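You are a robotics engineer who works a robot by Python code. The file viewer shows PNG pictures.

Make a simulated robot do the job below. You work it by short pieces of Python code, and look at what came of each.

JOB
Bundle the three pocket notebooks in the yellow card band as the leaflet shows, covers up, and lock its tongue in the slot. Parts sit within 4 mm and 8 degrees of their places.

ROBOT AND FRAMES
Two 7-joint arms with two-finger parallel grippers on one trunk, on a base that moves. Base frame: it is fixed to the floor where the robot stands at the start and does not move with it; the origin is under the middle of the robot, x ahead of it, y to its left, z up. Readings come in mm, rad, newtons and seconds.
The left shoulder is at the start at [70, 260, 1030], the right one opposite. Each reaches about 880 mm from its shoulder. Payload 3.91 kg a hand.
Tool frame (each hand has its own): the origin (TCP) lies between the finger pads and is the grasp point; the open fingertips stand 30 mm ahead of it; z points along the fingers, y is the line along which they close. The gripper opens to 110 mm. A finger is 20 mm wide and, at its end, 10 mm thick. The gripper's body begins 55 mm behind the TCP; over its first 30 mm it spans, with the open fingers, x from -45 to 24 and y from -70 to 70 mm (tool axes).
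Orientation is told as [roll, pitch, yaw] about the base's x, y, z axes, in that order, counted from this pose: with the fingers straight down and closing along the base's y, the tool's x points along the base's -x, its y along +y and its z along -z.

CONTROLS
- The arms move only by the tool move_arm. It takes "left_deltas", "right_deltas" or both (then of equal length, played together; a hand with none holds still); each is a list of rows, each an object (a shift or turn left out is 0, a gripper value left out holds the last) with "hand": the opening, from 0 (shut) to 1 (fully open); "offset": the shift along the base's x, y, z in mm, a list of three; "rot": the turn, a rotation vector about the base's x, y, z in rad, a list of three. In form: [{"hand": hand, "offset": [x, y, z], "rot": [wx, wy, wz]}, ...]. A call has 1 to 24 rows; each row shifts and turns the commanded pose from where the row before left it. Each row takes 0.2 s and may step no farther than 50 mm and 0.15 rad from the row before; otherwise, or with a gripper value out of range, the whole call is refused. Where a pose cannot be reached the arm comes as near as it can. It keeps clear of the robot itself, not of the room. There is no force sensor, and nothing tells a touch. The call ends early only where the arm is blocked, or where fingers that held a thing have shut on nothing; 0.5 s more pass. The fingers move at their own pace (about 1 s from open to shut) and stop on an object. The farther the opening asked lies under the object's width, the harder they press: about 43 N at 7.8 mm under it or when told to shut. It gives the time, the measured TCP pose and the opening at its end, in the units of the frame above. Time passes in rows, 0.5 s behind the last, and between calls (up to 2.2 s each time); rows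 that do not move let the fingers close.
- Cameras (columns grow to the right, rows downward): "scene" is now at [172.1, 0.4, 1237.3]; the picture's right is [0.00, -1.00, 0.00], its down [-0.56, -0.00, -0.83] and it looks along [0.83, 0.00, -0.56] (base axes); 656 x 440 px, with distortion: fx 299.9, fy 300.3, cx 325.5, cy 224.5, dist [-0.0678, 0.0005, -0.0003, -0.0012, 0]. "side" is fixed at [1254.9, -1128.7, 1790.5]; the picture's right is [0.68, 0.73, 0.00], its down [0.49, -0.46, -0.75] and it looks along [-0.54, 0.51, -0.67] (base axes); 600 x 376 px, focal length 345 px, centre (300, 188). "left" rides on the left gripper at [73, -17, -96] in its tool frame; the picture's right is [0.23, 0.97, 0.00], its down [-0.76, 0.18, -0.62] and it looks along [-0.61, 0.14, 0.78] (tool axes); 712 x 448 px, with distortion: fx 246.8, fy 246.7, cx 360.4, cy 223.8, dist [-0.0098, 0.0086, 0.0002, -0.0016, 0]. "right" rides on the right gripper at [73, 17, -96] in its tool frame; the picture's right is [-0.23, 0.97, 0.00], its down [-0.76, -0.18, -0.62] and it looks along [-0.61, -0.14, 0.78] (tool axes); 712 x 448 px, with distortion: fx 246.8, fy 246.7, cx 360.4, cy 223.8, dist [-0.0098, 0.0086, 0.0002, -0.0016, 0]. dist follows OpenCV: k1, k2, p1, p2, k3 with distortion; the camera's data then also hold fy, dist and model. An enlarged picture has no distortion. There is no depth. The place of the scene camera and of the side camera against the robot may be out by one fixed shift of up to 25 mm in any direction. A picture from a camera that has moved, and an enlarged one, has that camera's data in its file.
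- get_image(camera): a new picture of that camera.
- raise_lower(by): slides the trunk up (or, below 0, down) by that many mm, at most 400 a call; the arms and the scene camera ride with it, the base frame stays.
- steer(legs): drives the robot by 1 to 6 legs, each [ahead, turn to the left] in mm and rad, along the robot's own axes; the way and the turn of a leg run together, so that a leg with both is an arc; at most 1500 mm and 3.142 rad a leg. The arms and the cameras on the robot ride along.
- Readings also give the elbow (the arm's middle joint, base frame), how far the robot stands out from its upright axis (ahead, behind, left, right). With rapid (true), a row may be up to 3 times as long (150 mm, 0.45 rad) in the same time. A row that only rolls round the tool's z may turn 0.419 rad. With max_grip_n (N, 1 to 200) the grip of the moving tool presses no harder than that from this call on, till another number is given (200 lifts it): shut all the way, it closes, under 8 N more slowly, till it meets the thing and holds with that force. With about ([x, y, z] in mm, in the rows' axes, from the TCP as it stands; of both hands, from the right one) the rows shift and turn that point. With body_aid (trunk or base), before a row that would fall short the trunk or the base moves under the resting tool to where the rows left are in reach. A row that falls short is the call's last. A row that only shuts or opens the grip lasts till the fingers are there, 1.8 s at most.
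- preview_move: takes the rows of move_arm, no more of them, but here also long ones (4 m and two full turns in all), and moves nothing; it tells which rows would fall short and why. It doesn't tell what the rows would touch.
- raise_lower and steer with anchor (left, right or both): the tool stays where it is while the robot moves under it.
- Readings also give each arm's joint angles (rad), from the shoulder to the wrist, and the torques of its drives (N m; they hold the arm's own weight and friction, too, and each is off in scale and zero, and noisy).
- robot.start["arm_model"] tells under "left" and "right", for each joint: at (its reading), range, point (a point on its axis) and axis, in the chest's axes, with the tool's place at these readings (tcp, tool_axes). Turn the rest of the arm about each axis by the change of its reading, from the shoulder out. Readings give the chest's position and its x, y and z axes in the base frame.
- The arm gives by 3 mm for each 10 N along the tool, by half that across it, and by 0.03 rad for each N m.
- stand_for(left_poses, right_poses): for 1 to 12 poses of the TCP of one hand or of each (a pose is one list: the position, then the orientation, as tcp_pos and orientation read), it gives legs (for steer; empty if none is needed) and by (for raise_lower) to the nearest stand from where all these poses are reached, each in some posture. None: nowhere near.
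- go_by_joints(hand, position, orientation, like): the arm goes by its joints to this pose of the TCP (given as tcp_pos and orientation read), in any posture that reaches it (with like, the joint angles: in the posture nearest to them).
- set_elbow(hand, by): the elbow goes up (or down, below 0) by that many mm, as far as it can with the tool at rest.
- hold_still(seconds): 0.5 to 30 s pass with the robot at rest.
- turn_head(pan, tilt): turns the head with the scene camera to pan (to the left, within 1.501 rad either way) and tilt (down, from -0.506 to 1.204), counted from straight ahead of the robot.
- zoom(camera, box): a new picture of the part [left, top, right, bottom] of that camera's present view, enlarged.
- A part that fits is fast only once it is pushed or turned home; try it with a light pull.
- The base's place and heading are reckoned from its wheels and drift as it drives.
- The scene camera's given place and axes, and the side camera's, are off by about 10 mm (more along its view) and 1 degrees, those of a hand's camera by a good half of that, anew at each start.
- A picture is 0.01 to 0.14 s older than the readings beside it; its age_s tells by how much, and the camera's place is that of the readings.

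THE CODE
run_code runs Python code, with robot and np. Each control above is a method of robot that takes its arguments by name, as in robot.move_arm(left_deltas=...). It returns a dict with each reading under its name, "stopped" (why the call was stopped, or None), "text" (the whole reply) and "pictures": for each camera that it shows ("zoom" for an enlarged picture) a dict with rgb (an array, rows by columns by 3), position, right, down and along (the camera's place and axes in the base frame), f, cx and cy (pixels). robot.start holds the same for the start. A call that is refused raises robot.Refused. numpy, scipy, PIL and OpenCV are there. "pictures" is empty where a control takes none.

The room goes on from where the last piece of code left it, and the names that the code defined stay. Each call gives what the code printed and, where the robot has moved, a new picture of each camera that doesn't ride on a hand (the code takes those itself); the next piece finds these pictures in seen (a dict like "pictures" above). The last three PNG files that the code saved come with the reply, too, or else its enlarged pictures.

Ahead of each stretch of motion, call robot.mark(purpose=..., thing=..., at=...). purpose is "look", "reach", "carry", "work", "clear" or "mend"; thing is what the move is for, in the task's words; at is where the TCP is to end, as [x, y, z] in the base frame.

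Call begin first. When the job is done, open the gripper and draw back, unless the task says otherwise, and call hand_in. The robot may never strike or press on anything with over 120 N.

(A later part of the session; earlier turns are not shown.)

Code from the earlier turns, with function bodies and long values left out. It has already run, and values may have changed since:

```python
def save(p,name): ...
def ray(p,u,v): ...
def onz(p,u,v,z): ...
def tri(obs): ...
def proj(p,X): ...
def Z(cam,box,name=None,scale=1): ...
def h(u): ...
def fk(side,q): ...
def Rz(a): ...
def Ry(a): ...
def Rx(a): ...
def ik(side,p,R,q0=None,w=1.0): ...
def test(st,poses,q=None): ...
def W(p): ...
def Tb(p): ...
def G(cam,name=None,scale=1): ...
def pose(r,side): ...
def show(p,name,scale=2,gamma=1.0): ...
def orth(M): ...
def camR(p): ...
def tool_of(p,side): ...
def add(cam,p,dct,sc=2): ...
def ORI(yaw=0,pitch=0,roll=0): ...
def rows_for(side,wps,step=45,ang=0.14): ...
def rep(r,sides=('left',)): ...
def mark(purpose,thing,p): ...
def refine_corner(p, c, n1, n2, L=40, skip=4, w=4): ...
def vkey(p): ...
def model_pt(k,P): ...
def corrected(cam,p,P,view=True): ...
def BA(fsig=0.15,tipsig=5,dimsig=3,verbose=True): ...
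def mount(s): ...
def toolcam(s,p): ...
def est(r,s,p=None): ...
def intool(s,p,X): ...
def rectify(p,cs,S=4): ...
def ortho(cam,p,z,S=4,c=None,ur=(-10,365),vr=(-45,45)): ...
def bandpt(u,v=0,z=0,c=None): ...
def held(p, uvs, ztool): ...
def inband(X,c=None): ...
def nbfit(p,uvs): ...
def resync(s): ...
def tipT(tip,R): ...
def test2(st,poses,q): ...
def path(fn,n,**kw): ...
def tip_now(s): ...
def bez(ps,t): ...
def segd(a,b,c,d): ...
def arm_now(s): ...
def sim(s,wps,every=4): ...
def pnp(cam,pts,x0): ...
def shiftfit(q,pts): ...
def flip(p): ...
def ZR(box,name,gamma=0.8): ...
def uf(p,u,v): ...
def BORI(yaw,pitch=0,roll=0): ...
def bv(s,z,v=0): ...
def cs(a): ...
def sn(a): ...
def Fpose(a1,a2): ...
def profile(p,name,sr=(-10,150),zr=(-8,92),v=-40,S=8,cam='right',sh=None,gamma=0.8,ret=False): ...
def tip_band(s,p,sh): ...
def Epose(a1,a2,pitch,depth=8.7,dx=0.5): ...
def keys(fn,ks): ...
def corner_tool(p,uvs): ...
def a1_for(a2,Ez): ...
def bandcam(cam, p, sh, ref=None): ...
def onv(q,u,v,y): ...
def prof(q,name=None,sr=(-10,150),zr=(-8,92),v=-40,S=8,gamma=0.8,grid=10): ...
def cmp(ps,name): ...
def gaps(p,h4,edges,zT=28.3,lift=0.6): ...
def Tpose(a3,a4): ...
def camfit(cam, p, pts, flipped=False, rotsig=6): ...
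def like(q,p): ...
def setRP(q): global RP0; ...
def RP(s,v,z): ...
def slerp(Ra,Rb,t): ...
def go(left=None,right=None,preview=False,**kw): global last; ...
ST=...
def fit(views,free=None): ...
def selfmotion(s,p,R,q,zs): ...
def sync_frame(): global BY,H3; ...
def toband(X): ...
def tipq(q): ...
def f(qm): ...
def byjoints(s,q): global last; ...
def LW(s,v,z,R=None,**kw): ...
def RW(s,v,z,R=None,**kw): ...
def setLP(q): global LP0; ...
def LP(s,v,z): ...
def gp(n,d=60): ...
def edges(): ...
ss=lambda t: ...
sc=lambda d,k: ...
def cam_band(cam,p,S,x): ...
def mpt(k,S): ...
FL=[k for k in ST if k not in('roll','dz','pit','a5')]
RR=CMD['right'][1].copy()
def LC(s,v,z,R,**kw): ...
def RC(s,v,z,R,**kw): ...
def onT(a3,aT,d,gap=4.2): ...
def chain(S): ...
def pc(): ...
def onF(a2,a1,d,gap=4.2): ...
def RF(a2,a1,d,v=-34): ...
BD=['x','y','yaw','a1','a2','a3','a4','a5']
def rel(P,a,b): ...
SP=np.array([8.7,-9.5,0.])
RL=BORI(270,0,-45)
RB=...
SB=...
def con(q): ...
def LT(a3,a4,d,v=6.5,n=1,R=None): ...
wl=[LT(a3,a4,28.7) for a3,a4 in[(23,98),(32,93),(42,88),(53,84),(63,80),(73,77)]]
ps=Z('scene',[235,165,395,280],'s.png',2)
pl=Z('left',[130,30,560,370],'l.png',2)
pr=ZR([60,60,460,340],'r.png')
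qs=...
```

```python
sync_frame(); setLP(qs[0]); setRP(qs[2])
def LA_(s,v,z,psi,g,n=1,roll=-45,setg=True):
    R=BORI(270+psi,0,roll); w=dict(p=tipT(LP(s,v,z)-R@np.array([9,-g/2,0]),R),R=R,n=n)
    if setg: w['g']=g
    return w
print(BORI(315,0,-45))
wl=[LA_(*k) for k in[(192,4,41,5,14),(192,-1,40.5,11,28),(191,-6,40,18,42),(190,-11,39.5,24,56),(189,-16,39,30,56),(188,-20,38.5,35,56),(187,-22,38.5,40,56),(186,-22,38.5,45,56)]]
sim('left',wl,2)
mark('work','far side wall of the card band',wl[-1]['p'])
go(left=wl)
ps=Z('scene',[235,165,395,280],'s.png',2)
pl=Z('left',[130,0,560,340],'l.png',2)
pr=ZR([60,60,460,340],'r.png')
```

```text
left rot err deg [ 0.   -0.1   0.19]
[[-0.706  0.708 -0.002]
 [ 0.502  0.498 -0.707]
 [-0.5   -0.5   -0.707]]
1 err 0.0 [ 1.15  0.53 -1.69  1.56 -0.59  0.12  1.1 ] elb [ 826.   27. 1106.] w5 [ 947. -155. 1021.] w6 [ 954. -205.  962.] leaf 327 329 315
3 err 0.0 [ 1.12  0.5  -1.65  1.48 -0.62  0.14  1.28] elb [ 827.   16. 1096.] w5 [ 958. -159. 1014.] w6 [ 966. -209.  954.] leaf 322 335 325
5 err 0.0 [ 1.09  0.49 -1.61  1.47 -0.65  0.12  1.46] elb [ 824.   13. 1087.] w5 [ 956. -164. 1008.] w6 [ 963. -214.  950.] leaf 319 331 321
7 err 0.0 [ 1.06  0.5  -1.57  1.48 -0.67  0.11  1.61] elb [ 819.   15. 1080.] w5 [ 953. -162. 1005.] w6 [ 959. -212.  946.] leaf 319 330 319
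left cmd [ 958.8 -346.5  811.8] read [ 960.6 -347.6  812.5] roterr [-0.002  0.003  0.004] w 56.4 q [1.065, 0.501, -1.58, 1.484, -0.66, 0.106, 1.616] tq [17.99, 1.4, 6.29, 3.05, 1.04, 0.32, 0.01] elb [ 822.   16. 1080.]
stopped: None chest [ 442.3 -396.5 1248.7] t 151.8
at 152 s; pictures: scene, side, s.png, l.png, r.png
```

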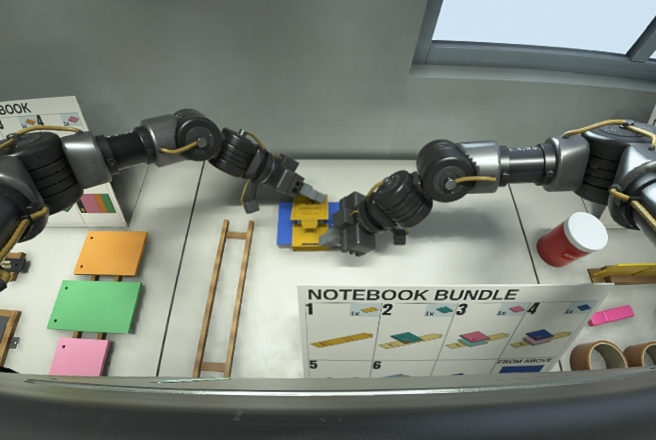

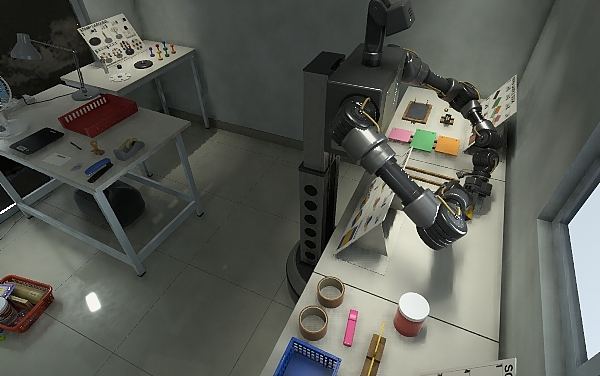

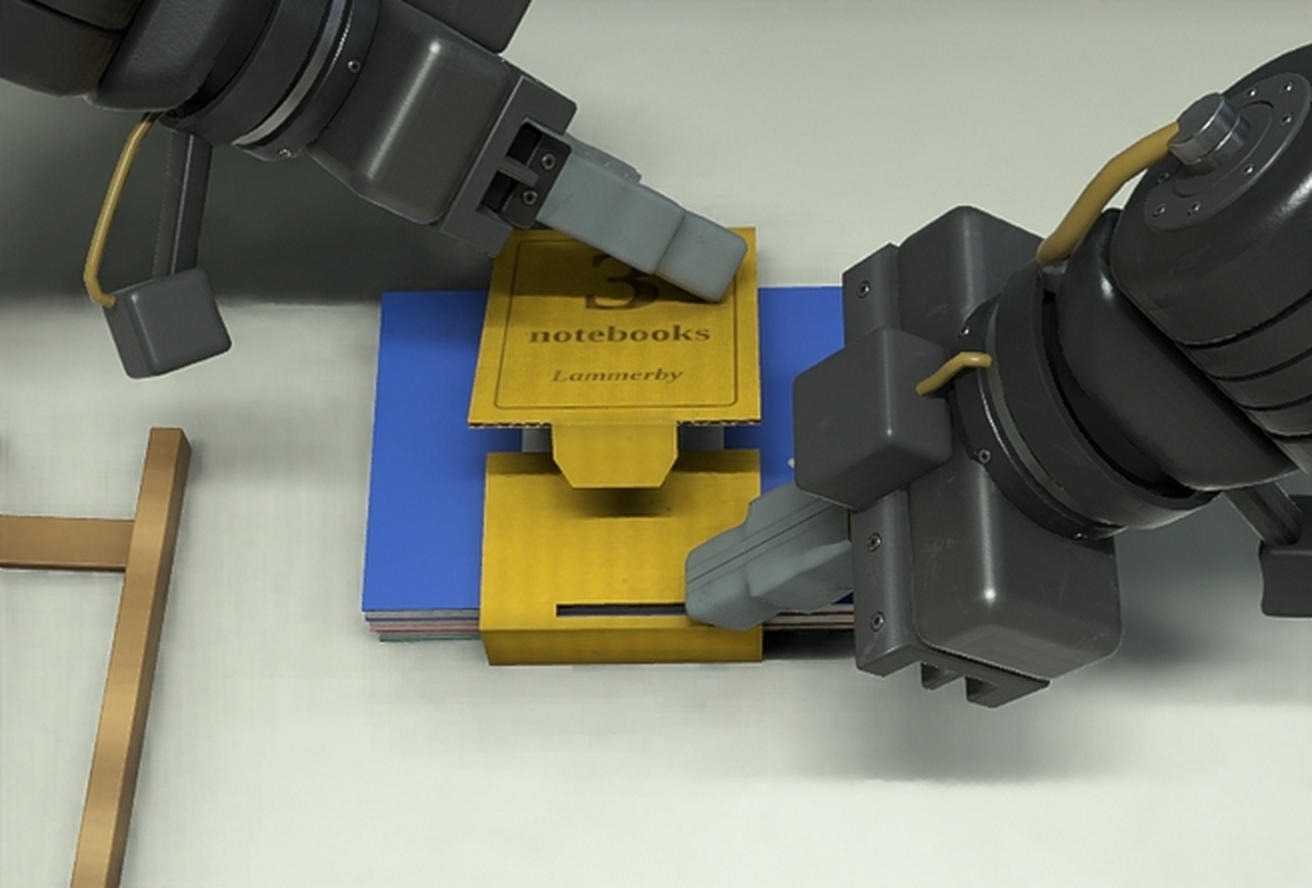

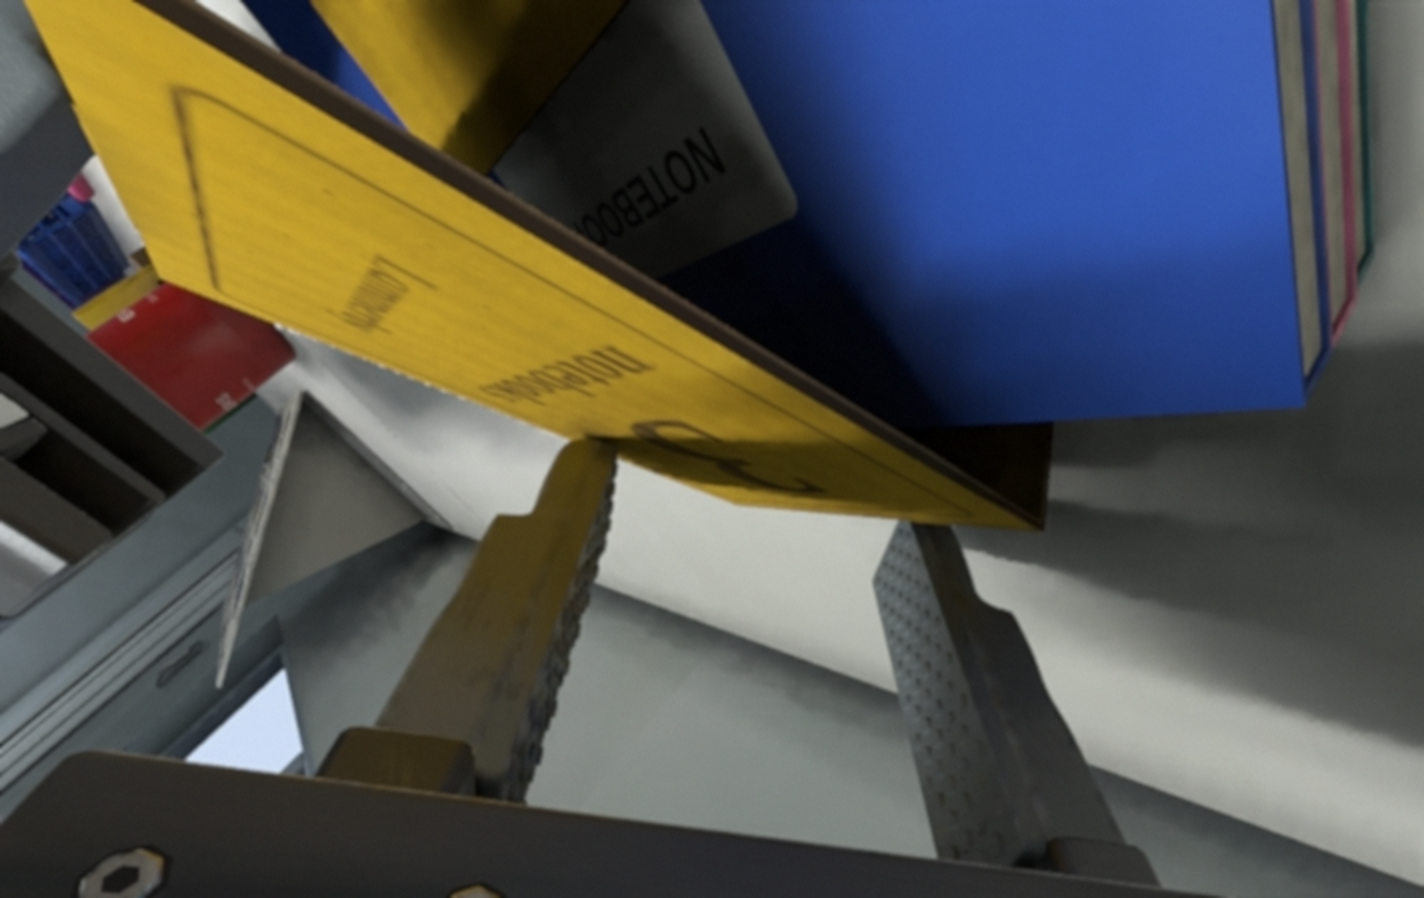

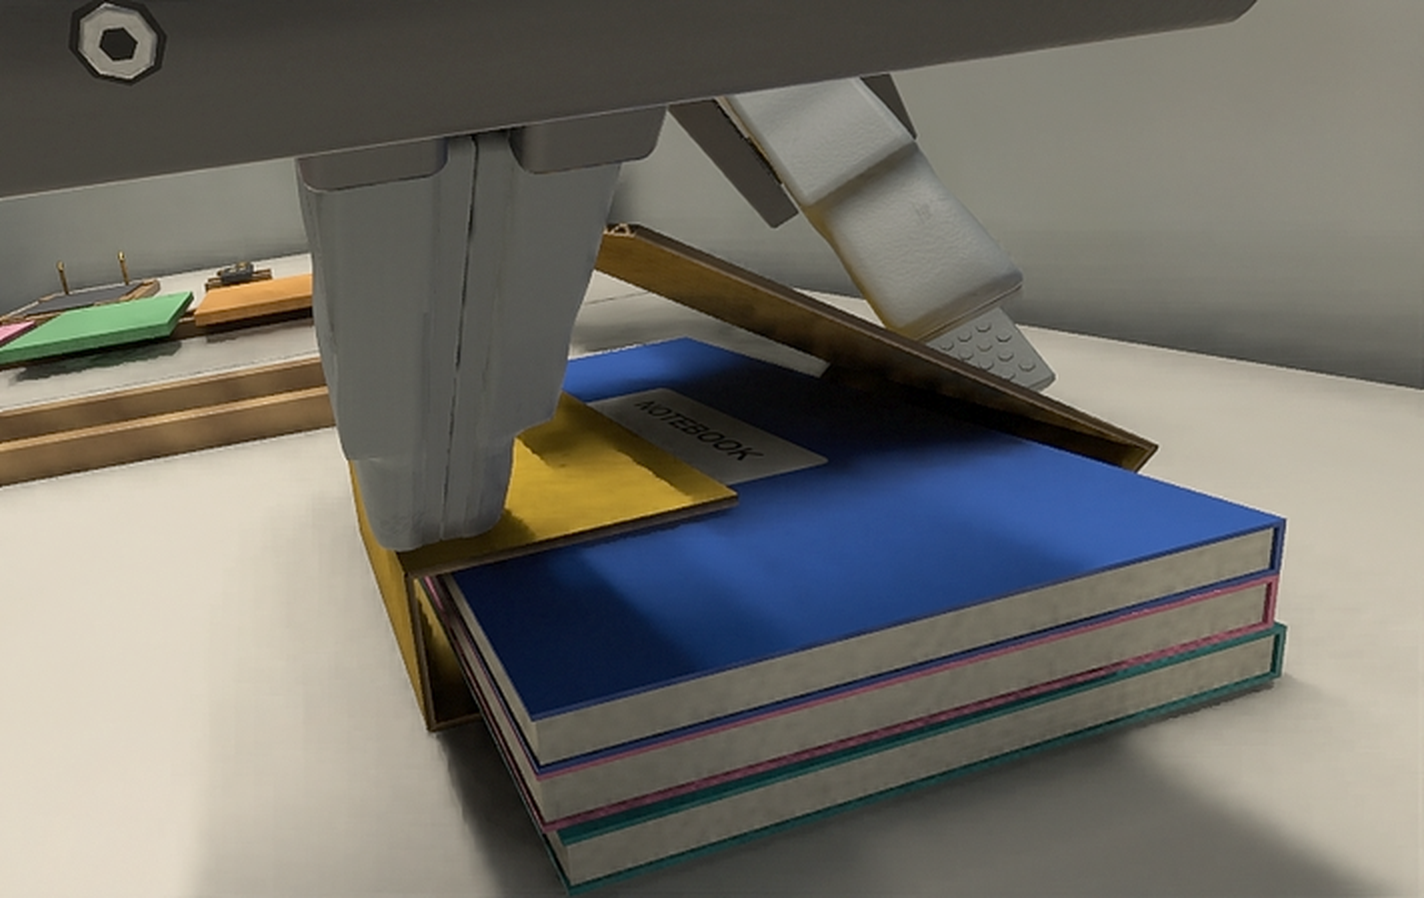

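```python
ST.update(a3=45,a4=105)
SB={k:(v[0],v[1]+1) for k,v in SB.items()}
qs=fit([('left',pl,False,{'h4:L:o':(1044,531),'h4:R:o':(735,505),'h5:R:o':(160,279),'b:FL:1':(1305,407),'t:FL:0':(1374,247),'p:FL:0':(1357,292)}),
 ('scene',ps,False,{'h5:L:m':(468,425),'h5:R:m':(761,422),'G:L:o':(572,488),'G:R:o':(662,487),'h4:R:o':(755,227),**SB}),
 ('right',pr,True,{'h4:R:o':(1160,446),'h4:L:i':(830,363),'h5:R:m':(633,229),**RB})],free=BD)
def AB(q,g=56.4): return q['tip']+q['Rt']@np.array([9,-g/2,0]),q['tip']+q['Rt']@np.array([9,g/2,0])
pc(); print(AB(qs[0]),rel(AB(qs[0])[0],'h4','h5'),con(qs[2]),rel(con(qs[2]),'h1','F'))
```

```text
x=946.4(0.9) y=-353.5(0.9) yaw=0.1(0.2) a1=89.7(0.4) a2=90.1(0.4) a3=41.4(0.5) a4=109.3(0.5) a5=82.6(2.4)
left [-0.7  0.8 -0.5 -0.5 -4.2 -6.1] tip [210.9 -14.1  30.4] rms 2.0 [('h4:R:o', array([2.1, 0.4])), ('b:FL:1', array([-0.7, -5.6])), ('p:FL:0', array([-0. ,  3.1]))]
scene [ 1.1  0.2  0.2 -1.8  1.9  2.1] tip  rms 0.5 []
right [ 0.6 -0.8  1.7  4.1 -0.1  4.1] tip [ 88.9 -27.2  34. ] rms 0.6 []
{'h2': [82.4, -0.9], 'h3': [196.7, -0.9], 'h1': [82.5, 26.3], 'F': [137.8, 26.4], 'so': [85.5, 26.3], 'si': [89.5, 26.3], 'h4': [218.8, 18.5], 'h5': [123.5, 72.0], 'G': [112.0, 56.5], 'Gm': [117.6, 64.0]}
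(array([184.541, -23.587,  39.939]), array([224.597,   4.392,  11.767])) (40.3, 1.9) [ 98.386 -33.957  28.577] (15.9, 2.2)
at 152 s; pictures: none, as the robot has not moved
```

```python
sync_frame(); setLP(qs[0]); setRP(qs[2])
def AT(a3,sg): return 196.7+29.4*cs(a3)+1.6-40.05, -0.9+29.4*sn(a3)+38.45*sn(sg)/cs(sg)+1.9/cs(sg)
def LB_(a3,sg,v=-23.6,n=1): s,z=AT(a3,sg); return LA_(s,v,z,45,56.4,n=n,setg=False)
wl=[LB_(*k) for k in[(41.4,29),(49,28),(57,27),(65,26),(72,25.5),(78,25)]]
mark('work','far side wall of the card band',wl[-1]['p'])
go(left=wl)
ps=Z('scene',[235,165,395,280],'s.png',2)
pl=Z('left',[0,0,560,340],'l.png',2)
pr=ZR([60,60,460,340],'r.png')
```

```text
left rot err deg [-0.08 -0.1  -0.07]
left cmd [ 938.5 -346.4  819.7] read [ 939.8 -347.2  820.1] roterr [ 0.    -0.002 -0.002] w 56.5 q [1.054, 0.538, -1.567, 1.583, -0.661, 0.049, 1.642] tq [16.45, 0.66, 6.89, 4.04, 0.82, 0.43, 0.15] elb [ 813.   26. 1080.]
stopped: None chest [ 442.5 -396.5 1248.7] t 153.5
at 154 s; pictures: scene, side, s.png, l.png, r.png
```

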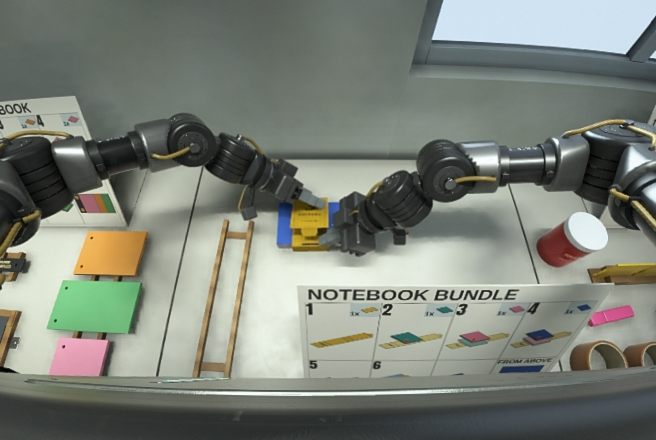

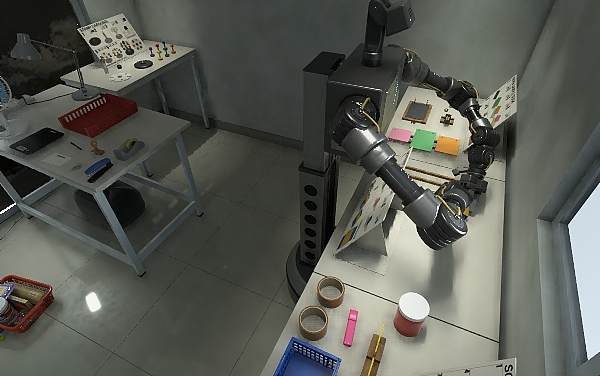

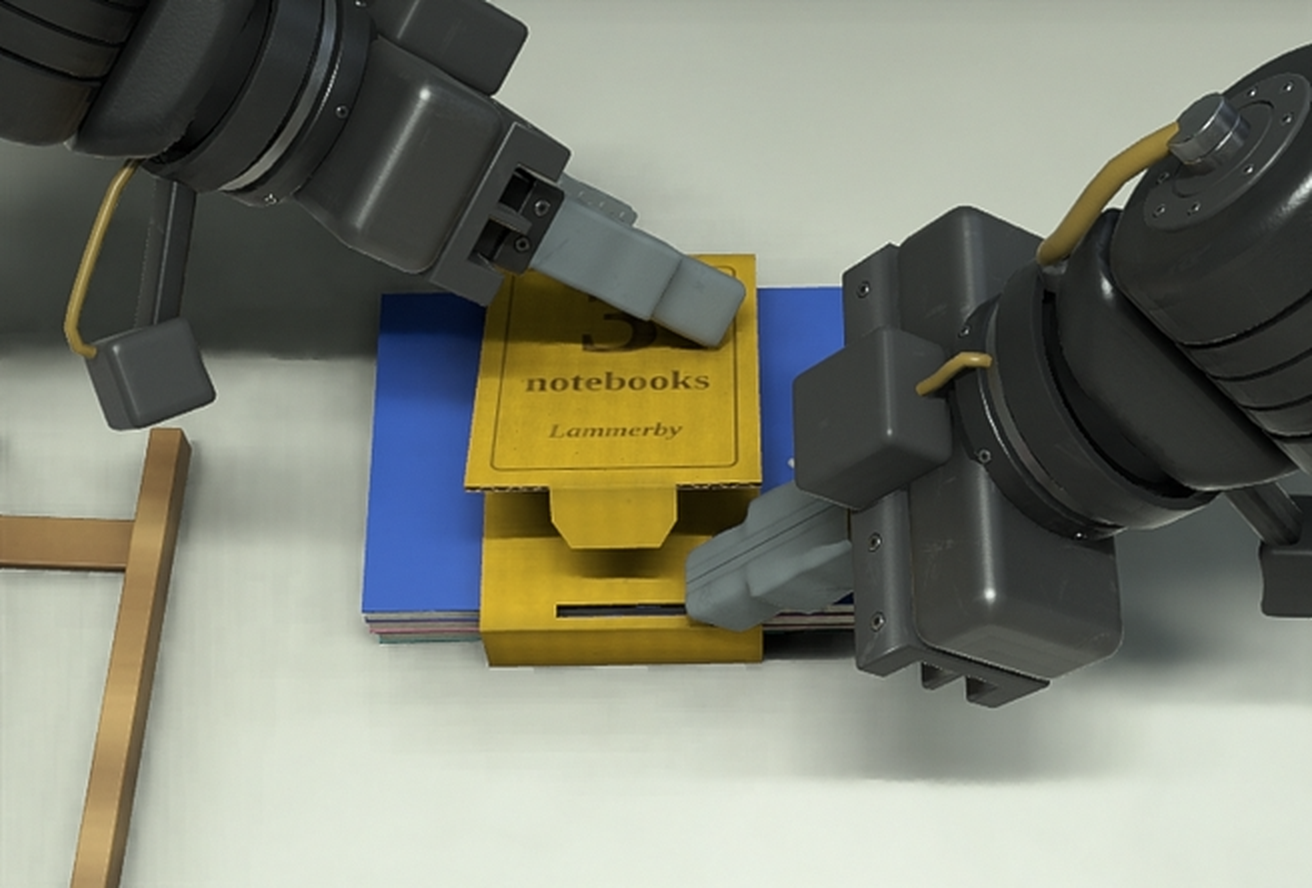

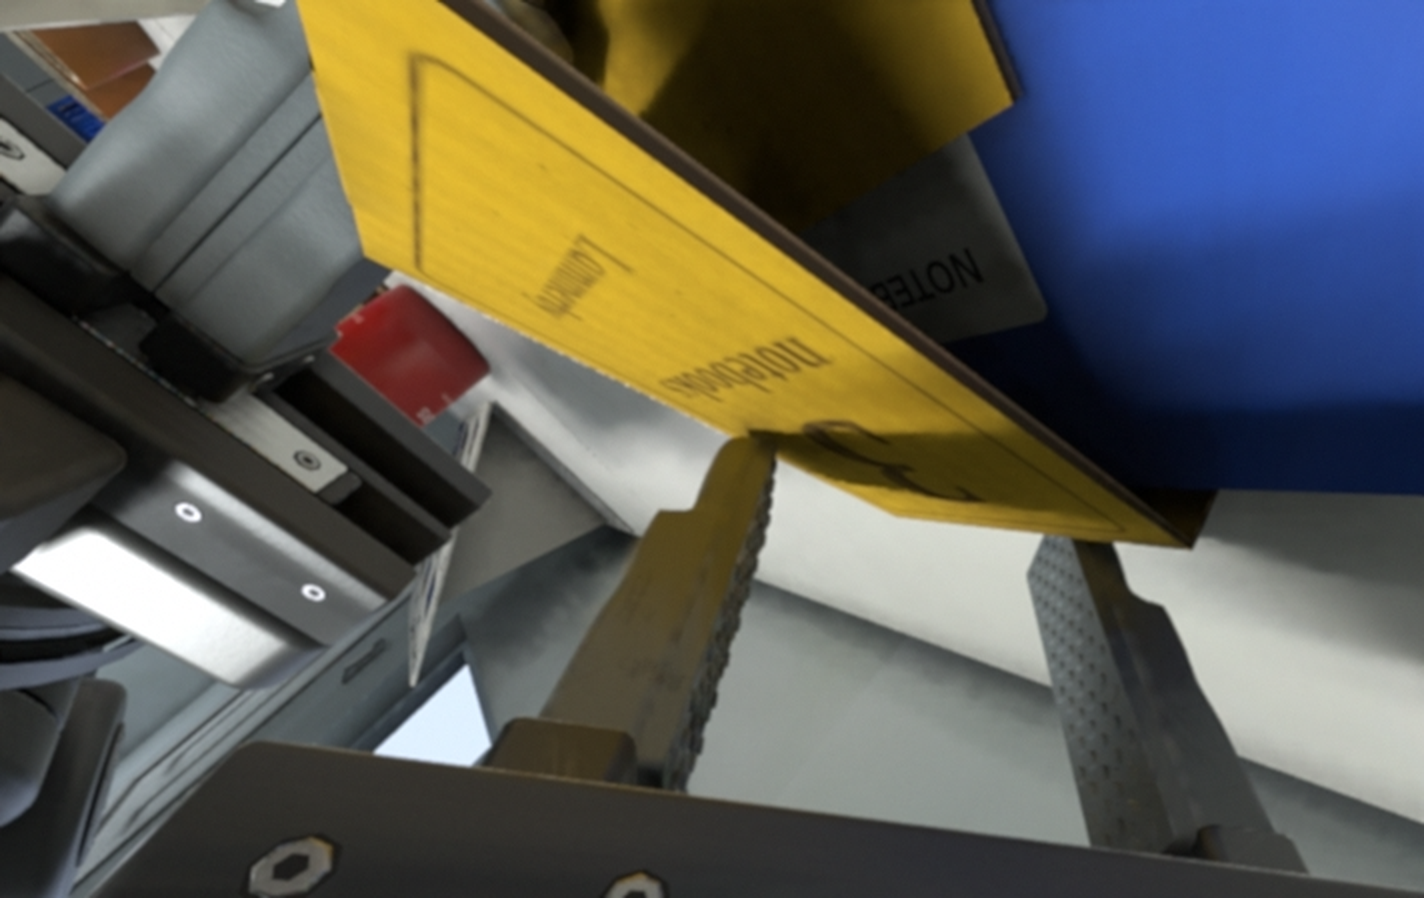

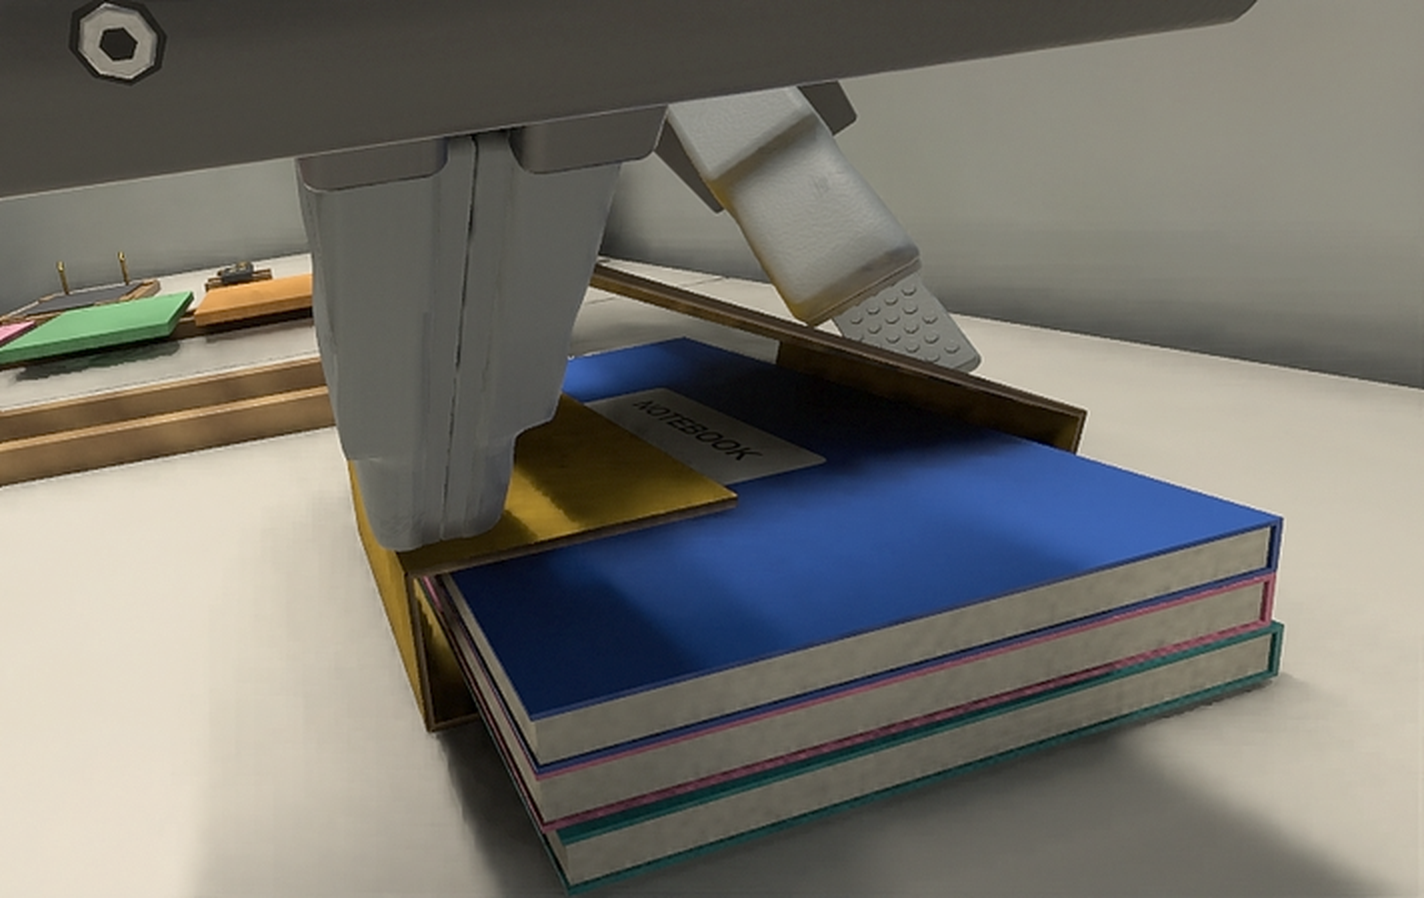

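```python
ST.update(a3=76,a4=79)
RB={'b:NR:1':(530,713),'b:FL:1':(683,338),'b:FR:1':(1282,518),'b:NR:0':(537,776),'h1:R:m':(410,574),'h2:R:m':(431,727),'F:R:m':(737,498),'t:NR:0':(567,893),'t:FR:0':(1279,676),'p:FR:0':(1271,624),'p:NR:0':(542,829),'t:FR:1':(1283,622)}
SB={'b:NL:1':(362,612),'b:FL:1':(381,294),'h1:L:o':(480,631),'h2:L:o':(490,667),'h2:R:o':(762,663),'t:NL:0':(380,643),'so:L:o':(556,618),'si:L:o':(556,605)}
qs=fit([('left',pl,False,{'h4:L:o':(1192,549),'h4:R:o':(891,516),'h5:R:o':(364,256),'F:L:o':(1013,106)}),
 ('scene',ps,False,{'h5:L:m':(465,490),'h5:R:m':(761,486),'G:L:o':(570,549),'G:R:o':(661,547),'h4:R:o':(755,254),**SB}),
 ('right',pr,True,{'h4:R:o':(1088,410),'h4:L:i':(780,339),**RB})],free=BD)
pc(); print(AB(qs[0]),AT(78,25),rel(AB(qs[0])[0],'h4','h5'),con(qs[2]),rel(con(qs[2]),'h1','F'))
```

```text
x=945.0(0.9) y=-354.0(1.0) yaw=-0.1(0.2) a1=89.3(0.4) a2=90.7(0.4) a3=75.7(0.5) a4=79.8(0.6) a5=83.4(1.9)
left [ 0.5  1.4  0.6  5.3 -5.   3. ] tip [191.9 -12.9  38. ] rms 1.0 [('h4:R:o', array([2.8, 0.4]))]
scene [-0.3 -0.4  1.2 -1.5  5.4 -2.5] tip  rms 0.6 []
right [-0.5 -1.4  1.6  1.8  1.4 -1.2] tip [ 89.1 -27.3  34. ] rms 0.5 []
{'h2': [82.4, -0.9], 'h3': [196.7, -0.9], 'h1': [82.8, 26.3], 'F': [138.1, 26.3], 'so': [85.8, 26.3], 'si': [89.8, 26.3], 'h4': [204.0, 27.6], 'h5': [104.6, 72.9], 'G': [94.6, 56.3], 'Gm': [99.4, 64.3]}
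(array([165.546, -22.682,  47.38 ]), array([205.455,   5.86 ,  19.566])) (np.float64(164.3626037100421), np.float64(47.88348696366231)) (43.2, 2.1) [ 98.578 -34.082  28.582] (15.8, 2.3)
at 154 s; pictures: none, as the robot has not moved
```

```python
sync_frame(); setLP(qs[0]); setRP(qs[2])
def RF(a2,a1,d=15.8,v=-34): p=onF(a2,a1,d,2.3); return RC(p[0],v,p[1],RR,n=1)
RR2=BORI(90,-6,38.6)
wr=[RF(88.5,84),RF(86,78),RF(83,72),RF(80,67),RC(82,-33,37,slerp(RR,RR2,.3),n=1),RC(74,-31,34,slerp(RR,RR2,.6),n=1),RC(68,-29,29,RR2,n=1)]
wl=[LB_(a3,sg,v=-22.7) for a3,sg in[(75.7,24),(75.7,23),(75.7,21.5),(75.7,20),(76,19),(77,18),(78,17)]]
mark('work','top panel over the slot flap',wl[-1]['p'])
go(left=wl,right=wr)
ps=Z('scene',[255,180,375,270],'s.png',2)
pl=Z('left',[0,0,560,340],'l.png',2)
pr=ZR([60,60,460,340],'r.png')
```

```text
left rot err deg [ 0.31 -0.33  0.12]
left cmd [ 937.4 -346.6  813.7] read [ 937.  -346.   815.3] roterr [-0.004 -0.     0.002] w 56.5 q [1.044, 0.536, -1.569, 1.578, -0.654, 0.047, 1.634] tq [16.01, 1.29, 6.07, 3.47, 0.71, 0.28, 0.06] elb [ 812.   25. 1078.]
right cmd [ 804.  -392.7  817.5] read [ 803.7 -391.3  817.9] roterr [-0.006 -0.002  0.003] w 0.0 q [1.045, 0.438, -1.796, 2.018, -0.545, -0.565, 1.117] tq [12.48, 0.09, 5.26, 3.09, 1.03, 0.07, -0.19] elb [ 817. -792. 1066.]
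stopped: None chest [ 442.4 -396.6 1248.4] t 155.3
at 155 s; pictures: scene, side, s.png, l.png, r.png
```

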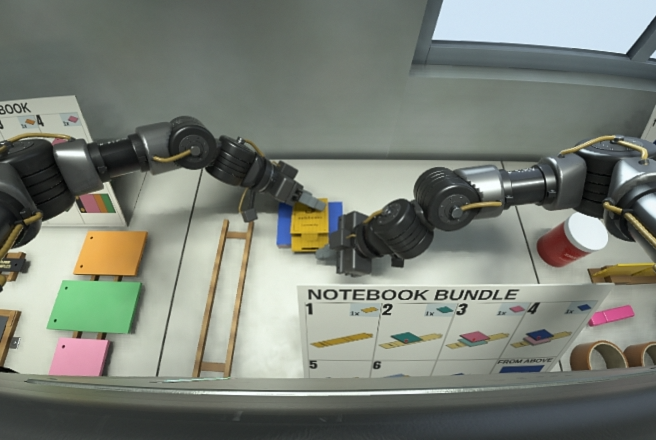

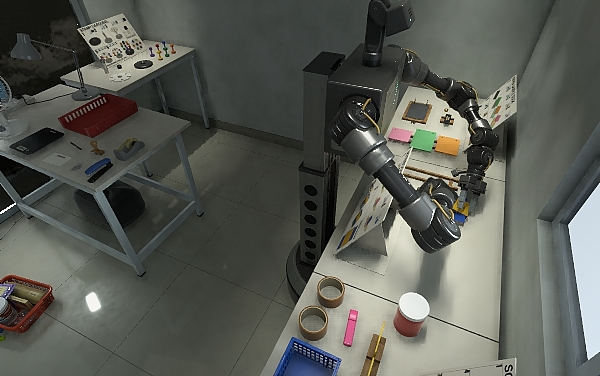

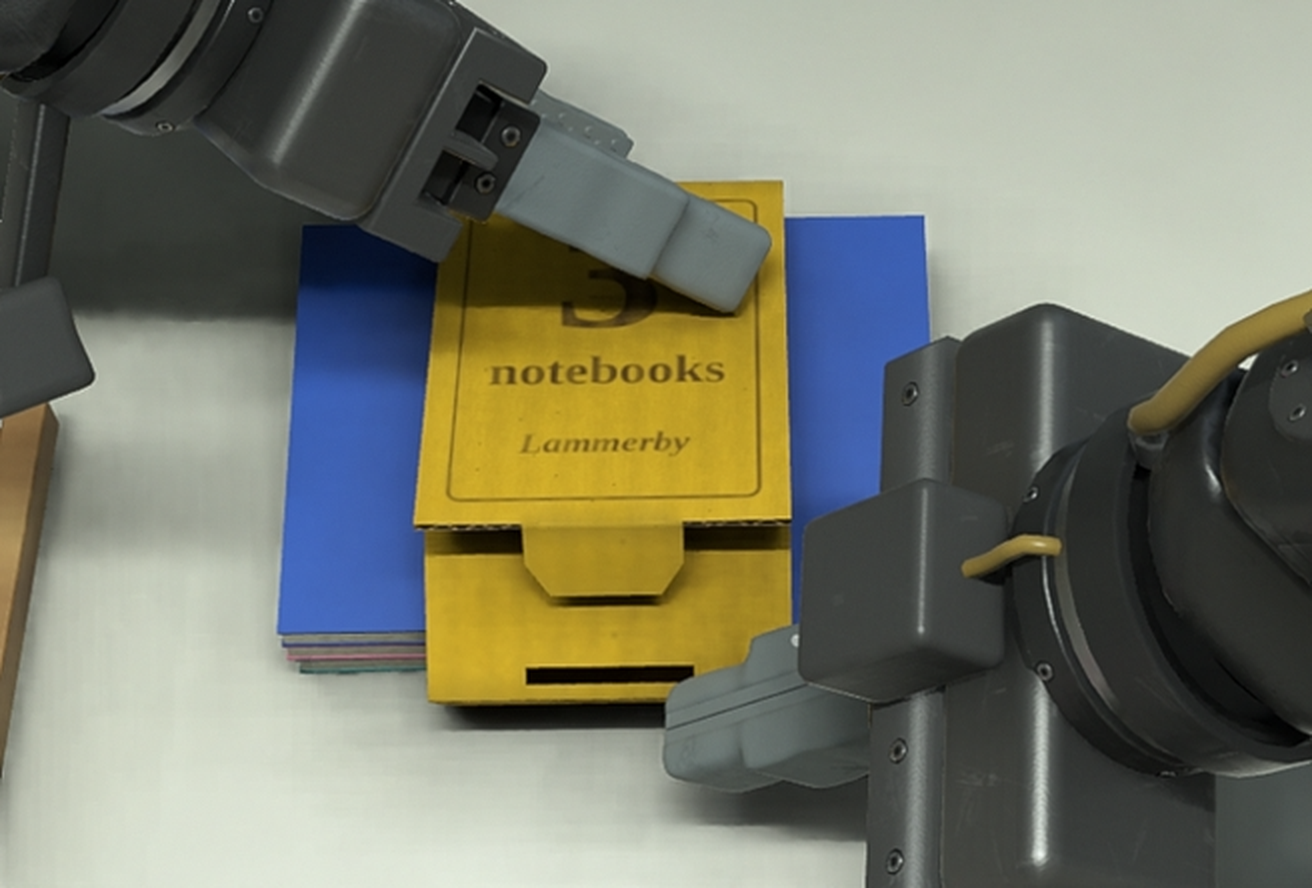

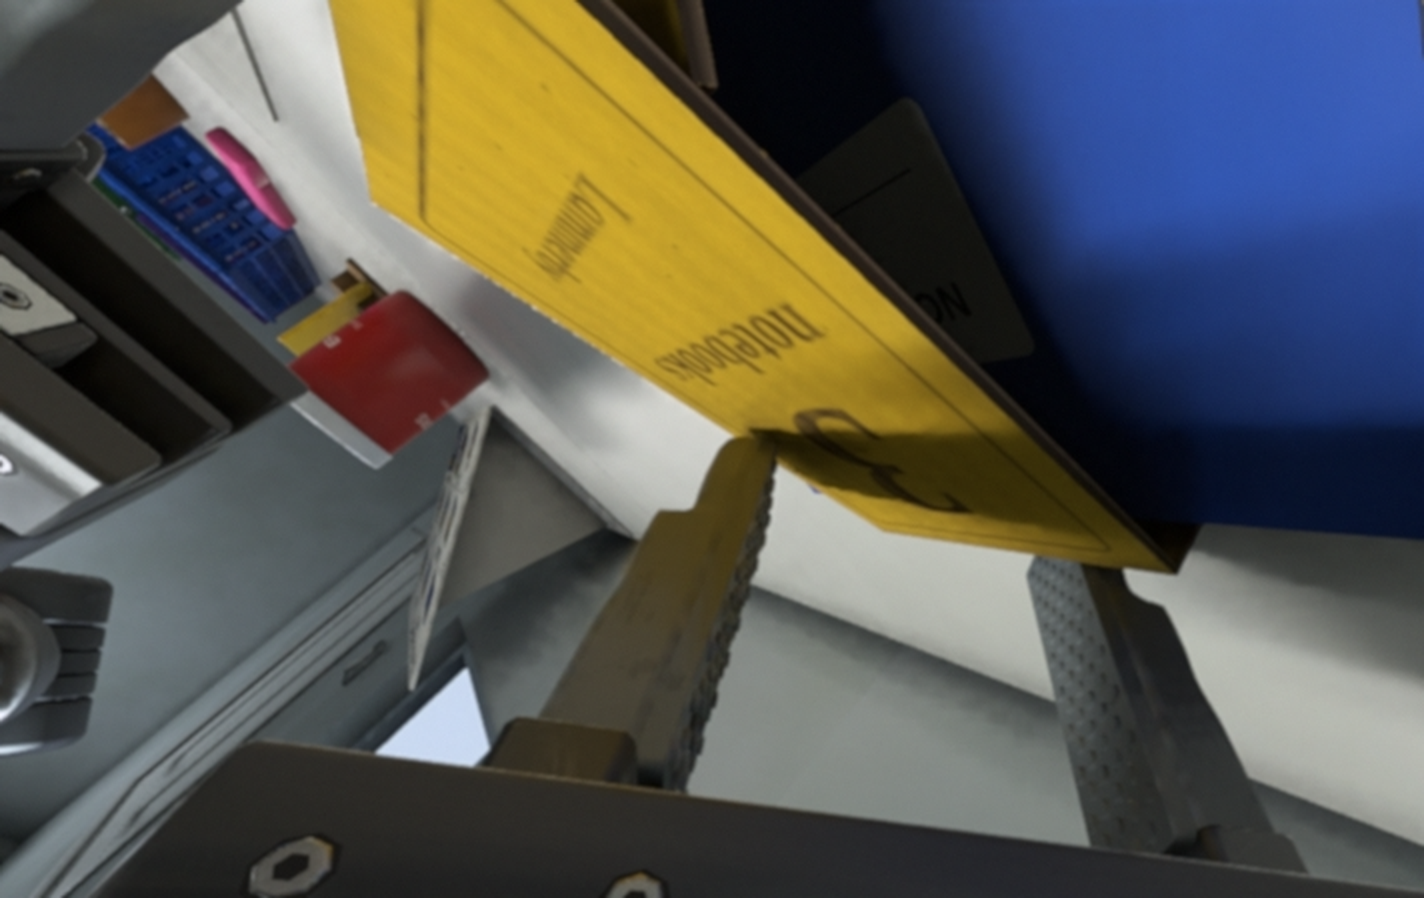

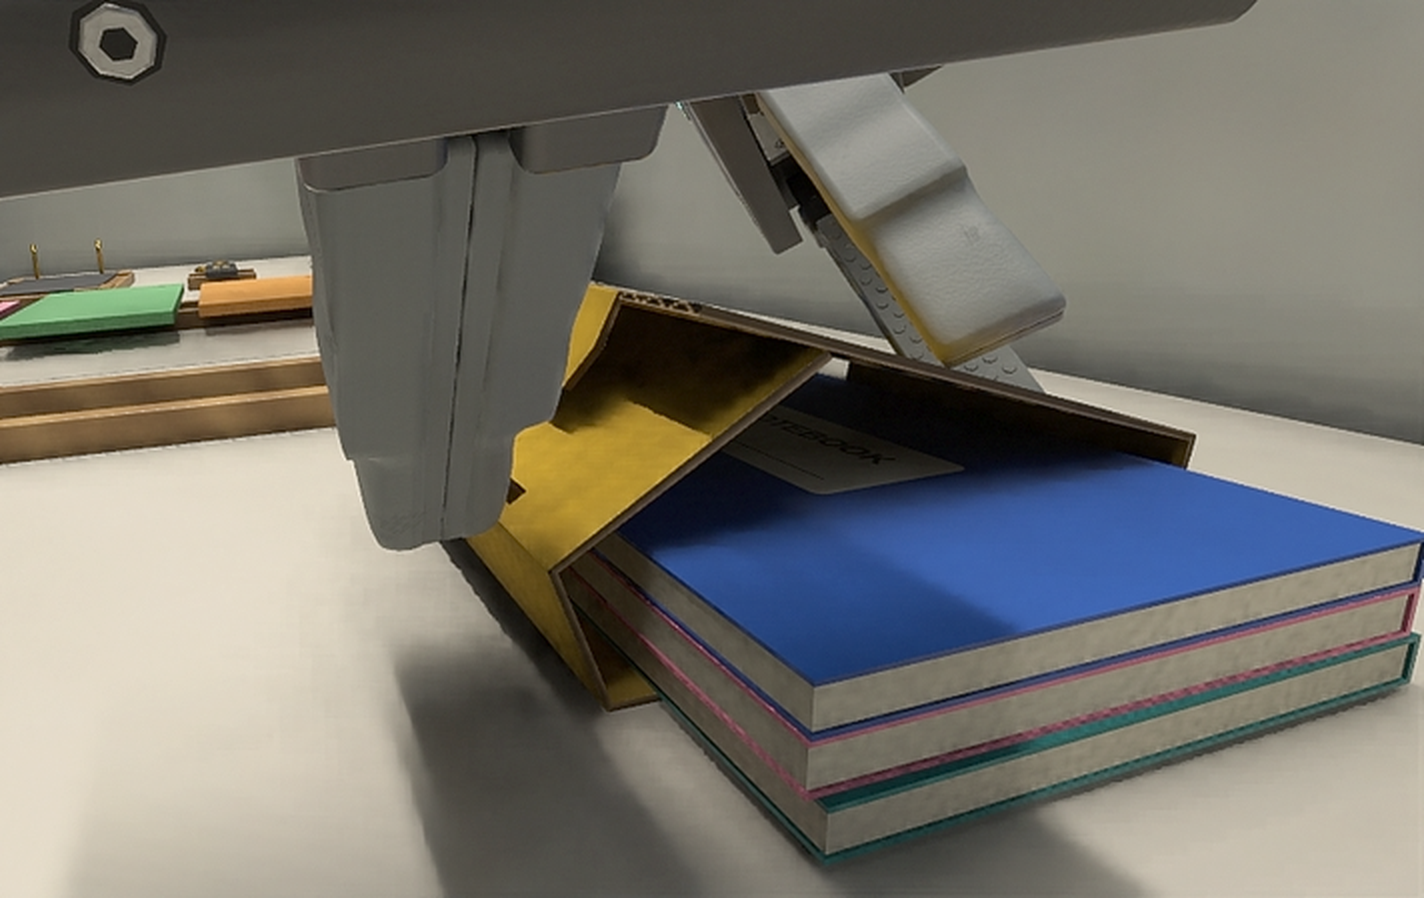

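```python
ST.update(a3=78,a4=85,a2=72,a1=78)
qs=fit([('left',pl,False,{'h4:L:o':(1176,573),'h4:R:o':(884,530),'h5:R:o':(372,201),'F:L:m':(710,88)}),
 ('scene',ps,False,{'h5:L:m':(414,527),'h5:R:m':(791,522),'G:L:o':(551,597),'G:R:o':(663,595),'h4:R:o':(782,180),'b:NL:1':(277,633),'b:FL:1':(303,226),'b:FR:1':(924,215),'h1:L:o':(428,704),'t:NL:0':(301,673),'so:L:o':(526,685),'si:L:o':(526,667),'si:R:o':(694,665)}),
 ('right',pr,True,{'h4:R:o':(1196,435),'h4:L:i':(848,362),'h5:R:m':(700,308),'G0:R:m':(620,296),'G:R:m':(567,388),'h1:R:m':(554,571),'h2:R:m':(609,709),'F:R:m':(830,354),'b:NR:1':(813,683),'b:NR:0':(813,742),'p:NR:0':(808,798),'t:NR:0':(826,864),'t:FR:0':(1413,682)})],free=FL+['a5'])
pc(); edges(); print(AB(qs[0]),AT(78,17),rel(AB(qs[0])[0],'h4','h5'),con(qs[2]))
```

```text
x=946.0(0.9) y=-354.9(1.0) yaw=-0.1(0.2) a1=79.0(0.7) a2=70.3(0.6) a3=80.8(0.6) a4=81.1(0.6) ts=0.9(0.3) tv=-0.7(0.2) ty=0.6(0.1) ps=0.4(20.7) pv=0.6(14.7) py=-0.1(16.0) bs=-0.1(0.4) bv=0.3(0.2) by=0.0(0.1) a5=83.2(0.9)
left [ 0.3  1.   0.8  0.2  0.9 -0.2] tip [189.6 -13.1  33.4] rms 0.2 []
scene [ 1.2 -1.3  0.5  0.1  2.4 -3. ] tip  rms 0.5 []
right [-0.4 -0.9  0.7  3.7  4.4  2.3] tip [ 59.  -21.1  33.3] rms 0.5 []
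{'h2': [82.4, -0.9], 'h3': [196.7, -0.9], 'h1': [73.2, 24.7], 'F': [120.8, 52.9], 'so': [75.8, 26.2], 'si': [79.3, 28.3], 'h4': [201.4, 28.1], 'h5': [97.7, 62.1], 'G': [89.5, 44.6], 'Gm': [93.4, 53.1]}
t far edge at v=-40,+40: [np.float64(196.3), np.float64(195.4)] near edge at v=-17,17 [np.float64(91.0), np.float64(90.7)] v -0.7
p far edge at v=-40,+40: [np.float64(195.3), np.float64(195.4)] near edge at v=-17,17 [np.float64(90.4), np.float64(90.4)] v 0.6
b far edge at v=-40,+40: [np.float64(194.9), np.float64(194.8)] near edge at v=-17,17 [np.float64(89.9), np.float64(89.9)] v 0.3
(array([163.338, -22.727,  42.975]), array([203.238,   5.429,  14.758])) (np.float64(164.3626037100421), np.float64(41.59969850098496)) (40.8, 2.3) [ 68.461 -28.477  28.716]
at 155 s; pictures: none, as the robot has not moved
```

```python
sync_frame(); setLP(qs[0]); setRP(qs[2])
def AT(a3,sg): return 196.7+29.4*cs(a3)+1.7-39.9, -0.9+29.4*sn(a3)+38.2*sn(sg)/cs(sg)+2.3/cs(sg)
wr=[RC(s,v,z,RR2,n=1) for s,v,z in[(68,-27,24),(69.5,-26,20.5),(73,-26,20),(76,-26,20.7),(78.7,-26,21.2)]]
wl=[LB_(a3,sg,v=-22.7) for a3,sg in[(81,17.5),(82,16.5),(83.5,15),(85,14),(86,13)]]
mark('work','tongue into the slot',wl[-1]['p'])
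go(left=wl,right=wr)
ps=Z('scene',[255,180,375,270],'s.png',2)
pl=Z('left',[0,0,560,340],'l.png',2)
pr=ZR([60,60,460,340],'r.png')
```

```text
left rot err deg [-0.06 -0.02 -0.  ]
left cmd [ 934.6 -346.6  810.3] read [ 935.2 -346.4  811.2] roterr [-0.004  0.002 -0.001] w 56.5 q [1.035, 0.538, -1.571, 1.576, -0.649, 0.045, 1.627] tq [15.8, 0.74, 5.81, 3.77, 0.66, 0.23, 0.06] elb [ 811.   28. 1075.]
right cmd [ 814.2 -390.2  810. ] read [ 814.5 -389.3  810.4] roterr [-0.006 -0.002  0.004] w 0.0 q [1.038, 0.431, -1.791, 1.969, -0.536, -0.531, 1.089] tq [12.81, -0.55, 5.45, 2.52, 1.05, 0.03, -0.1] elb [ 813. -791. 1060.]
stopped: None chest [ 442.6 -396.6 1248.5] t 156.6
at 157 s; pictures: scene, side, s.png, l.png, r.png
```

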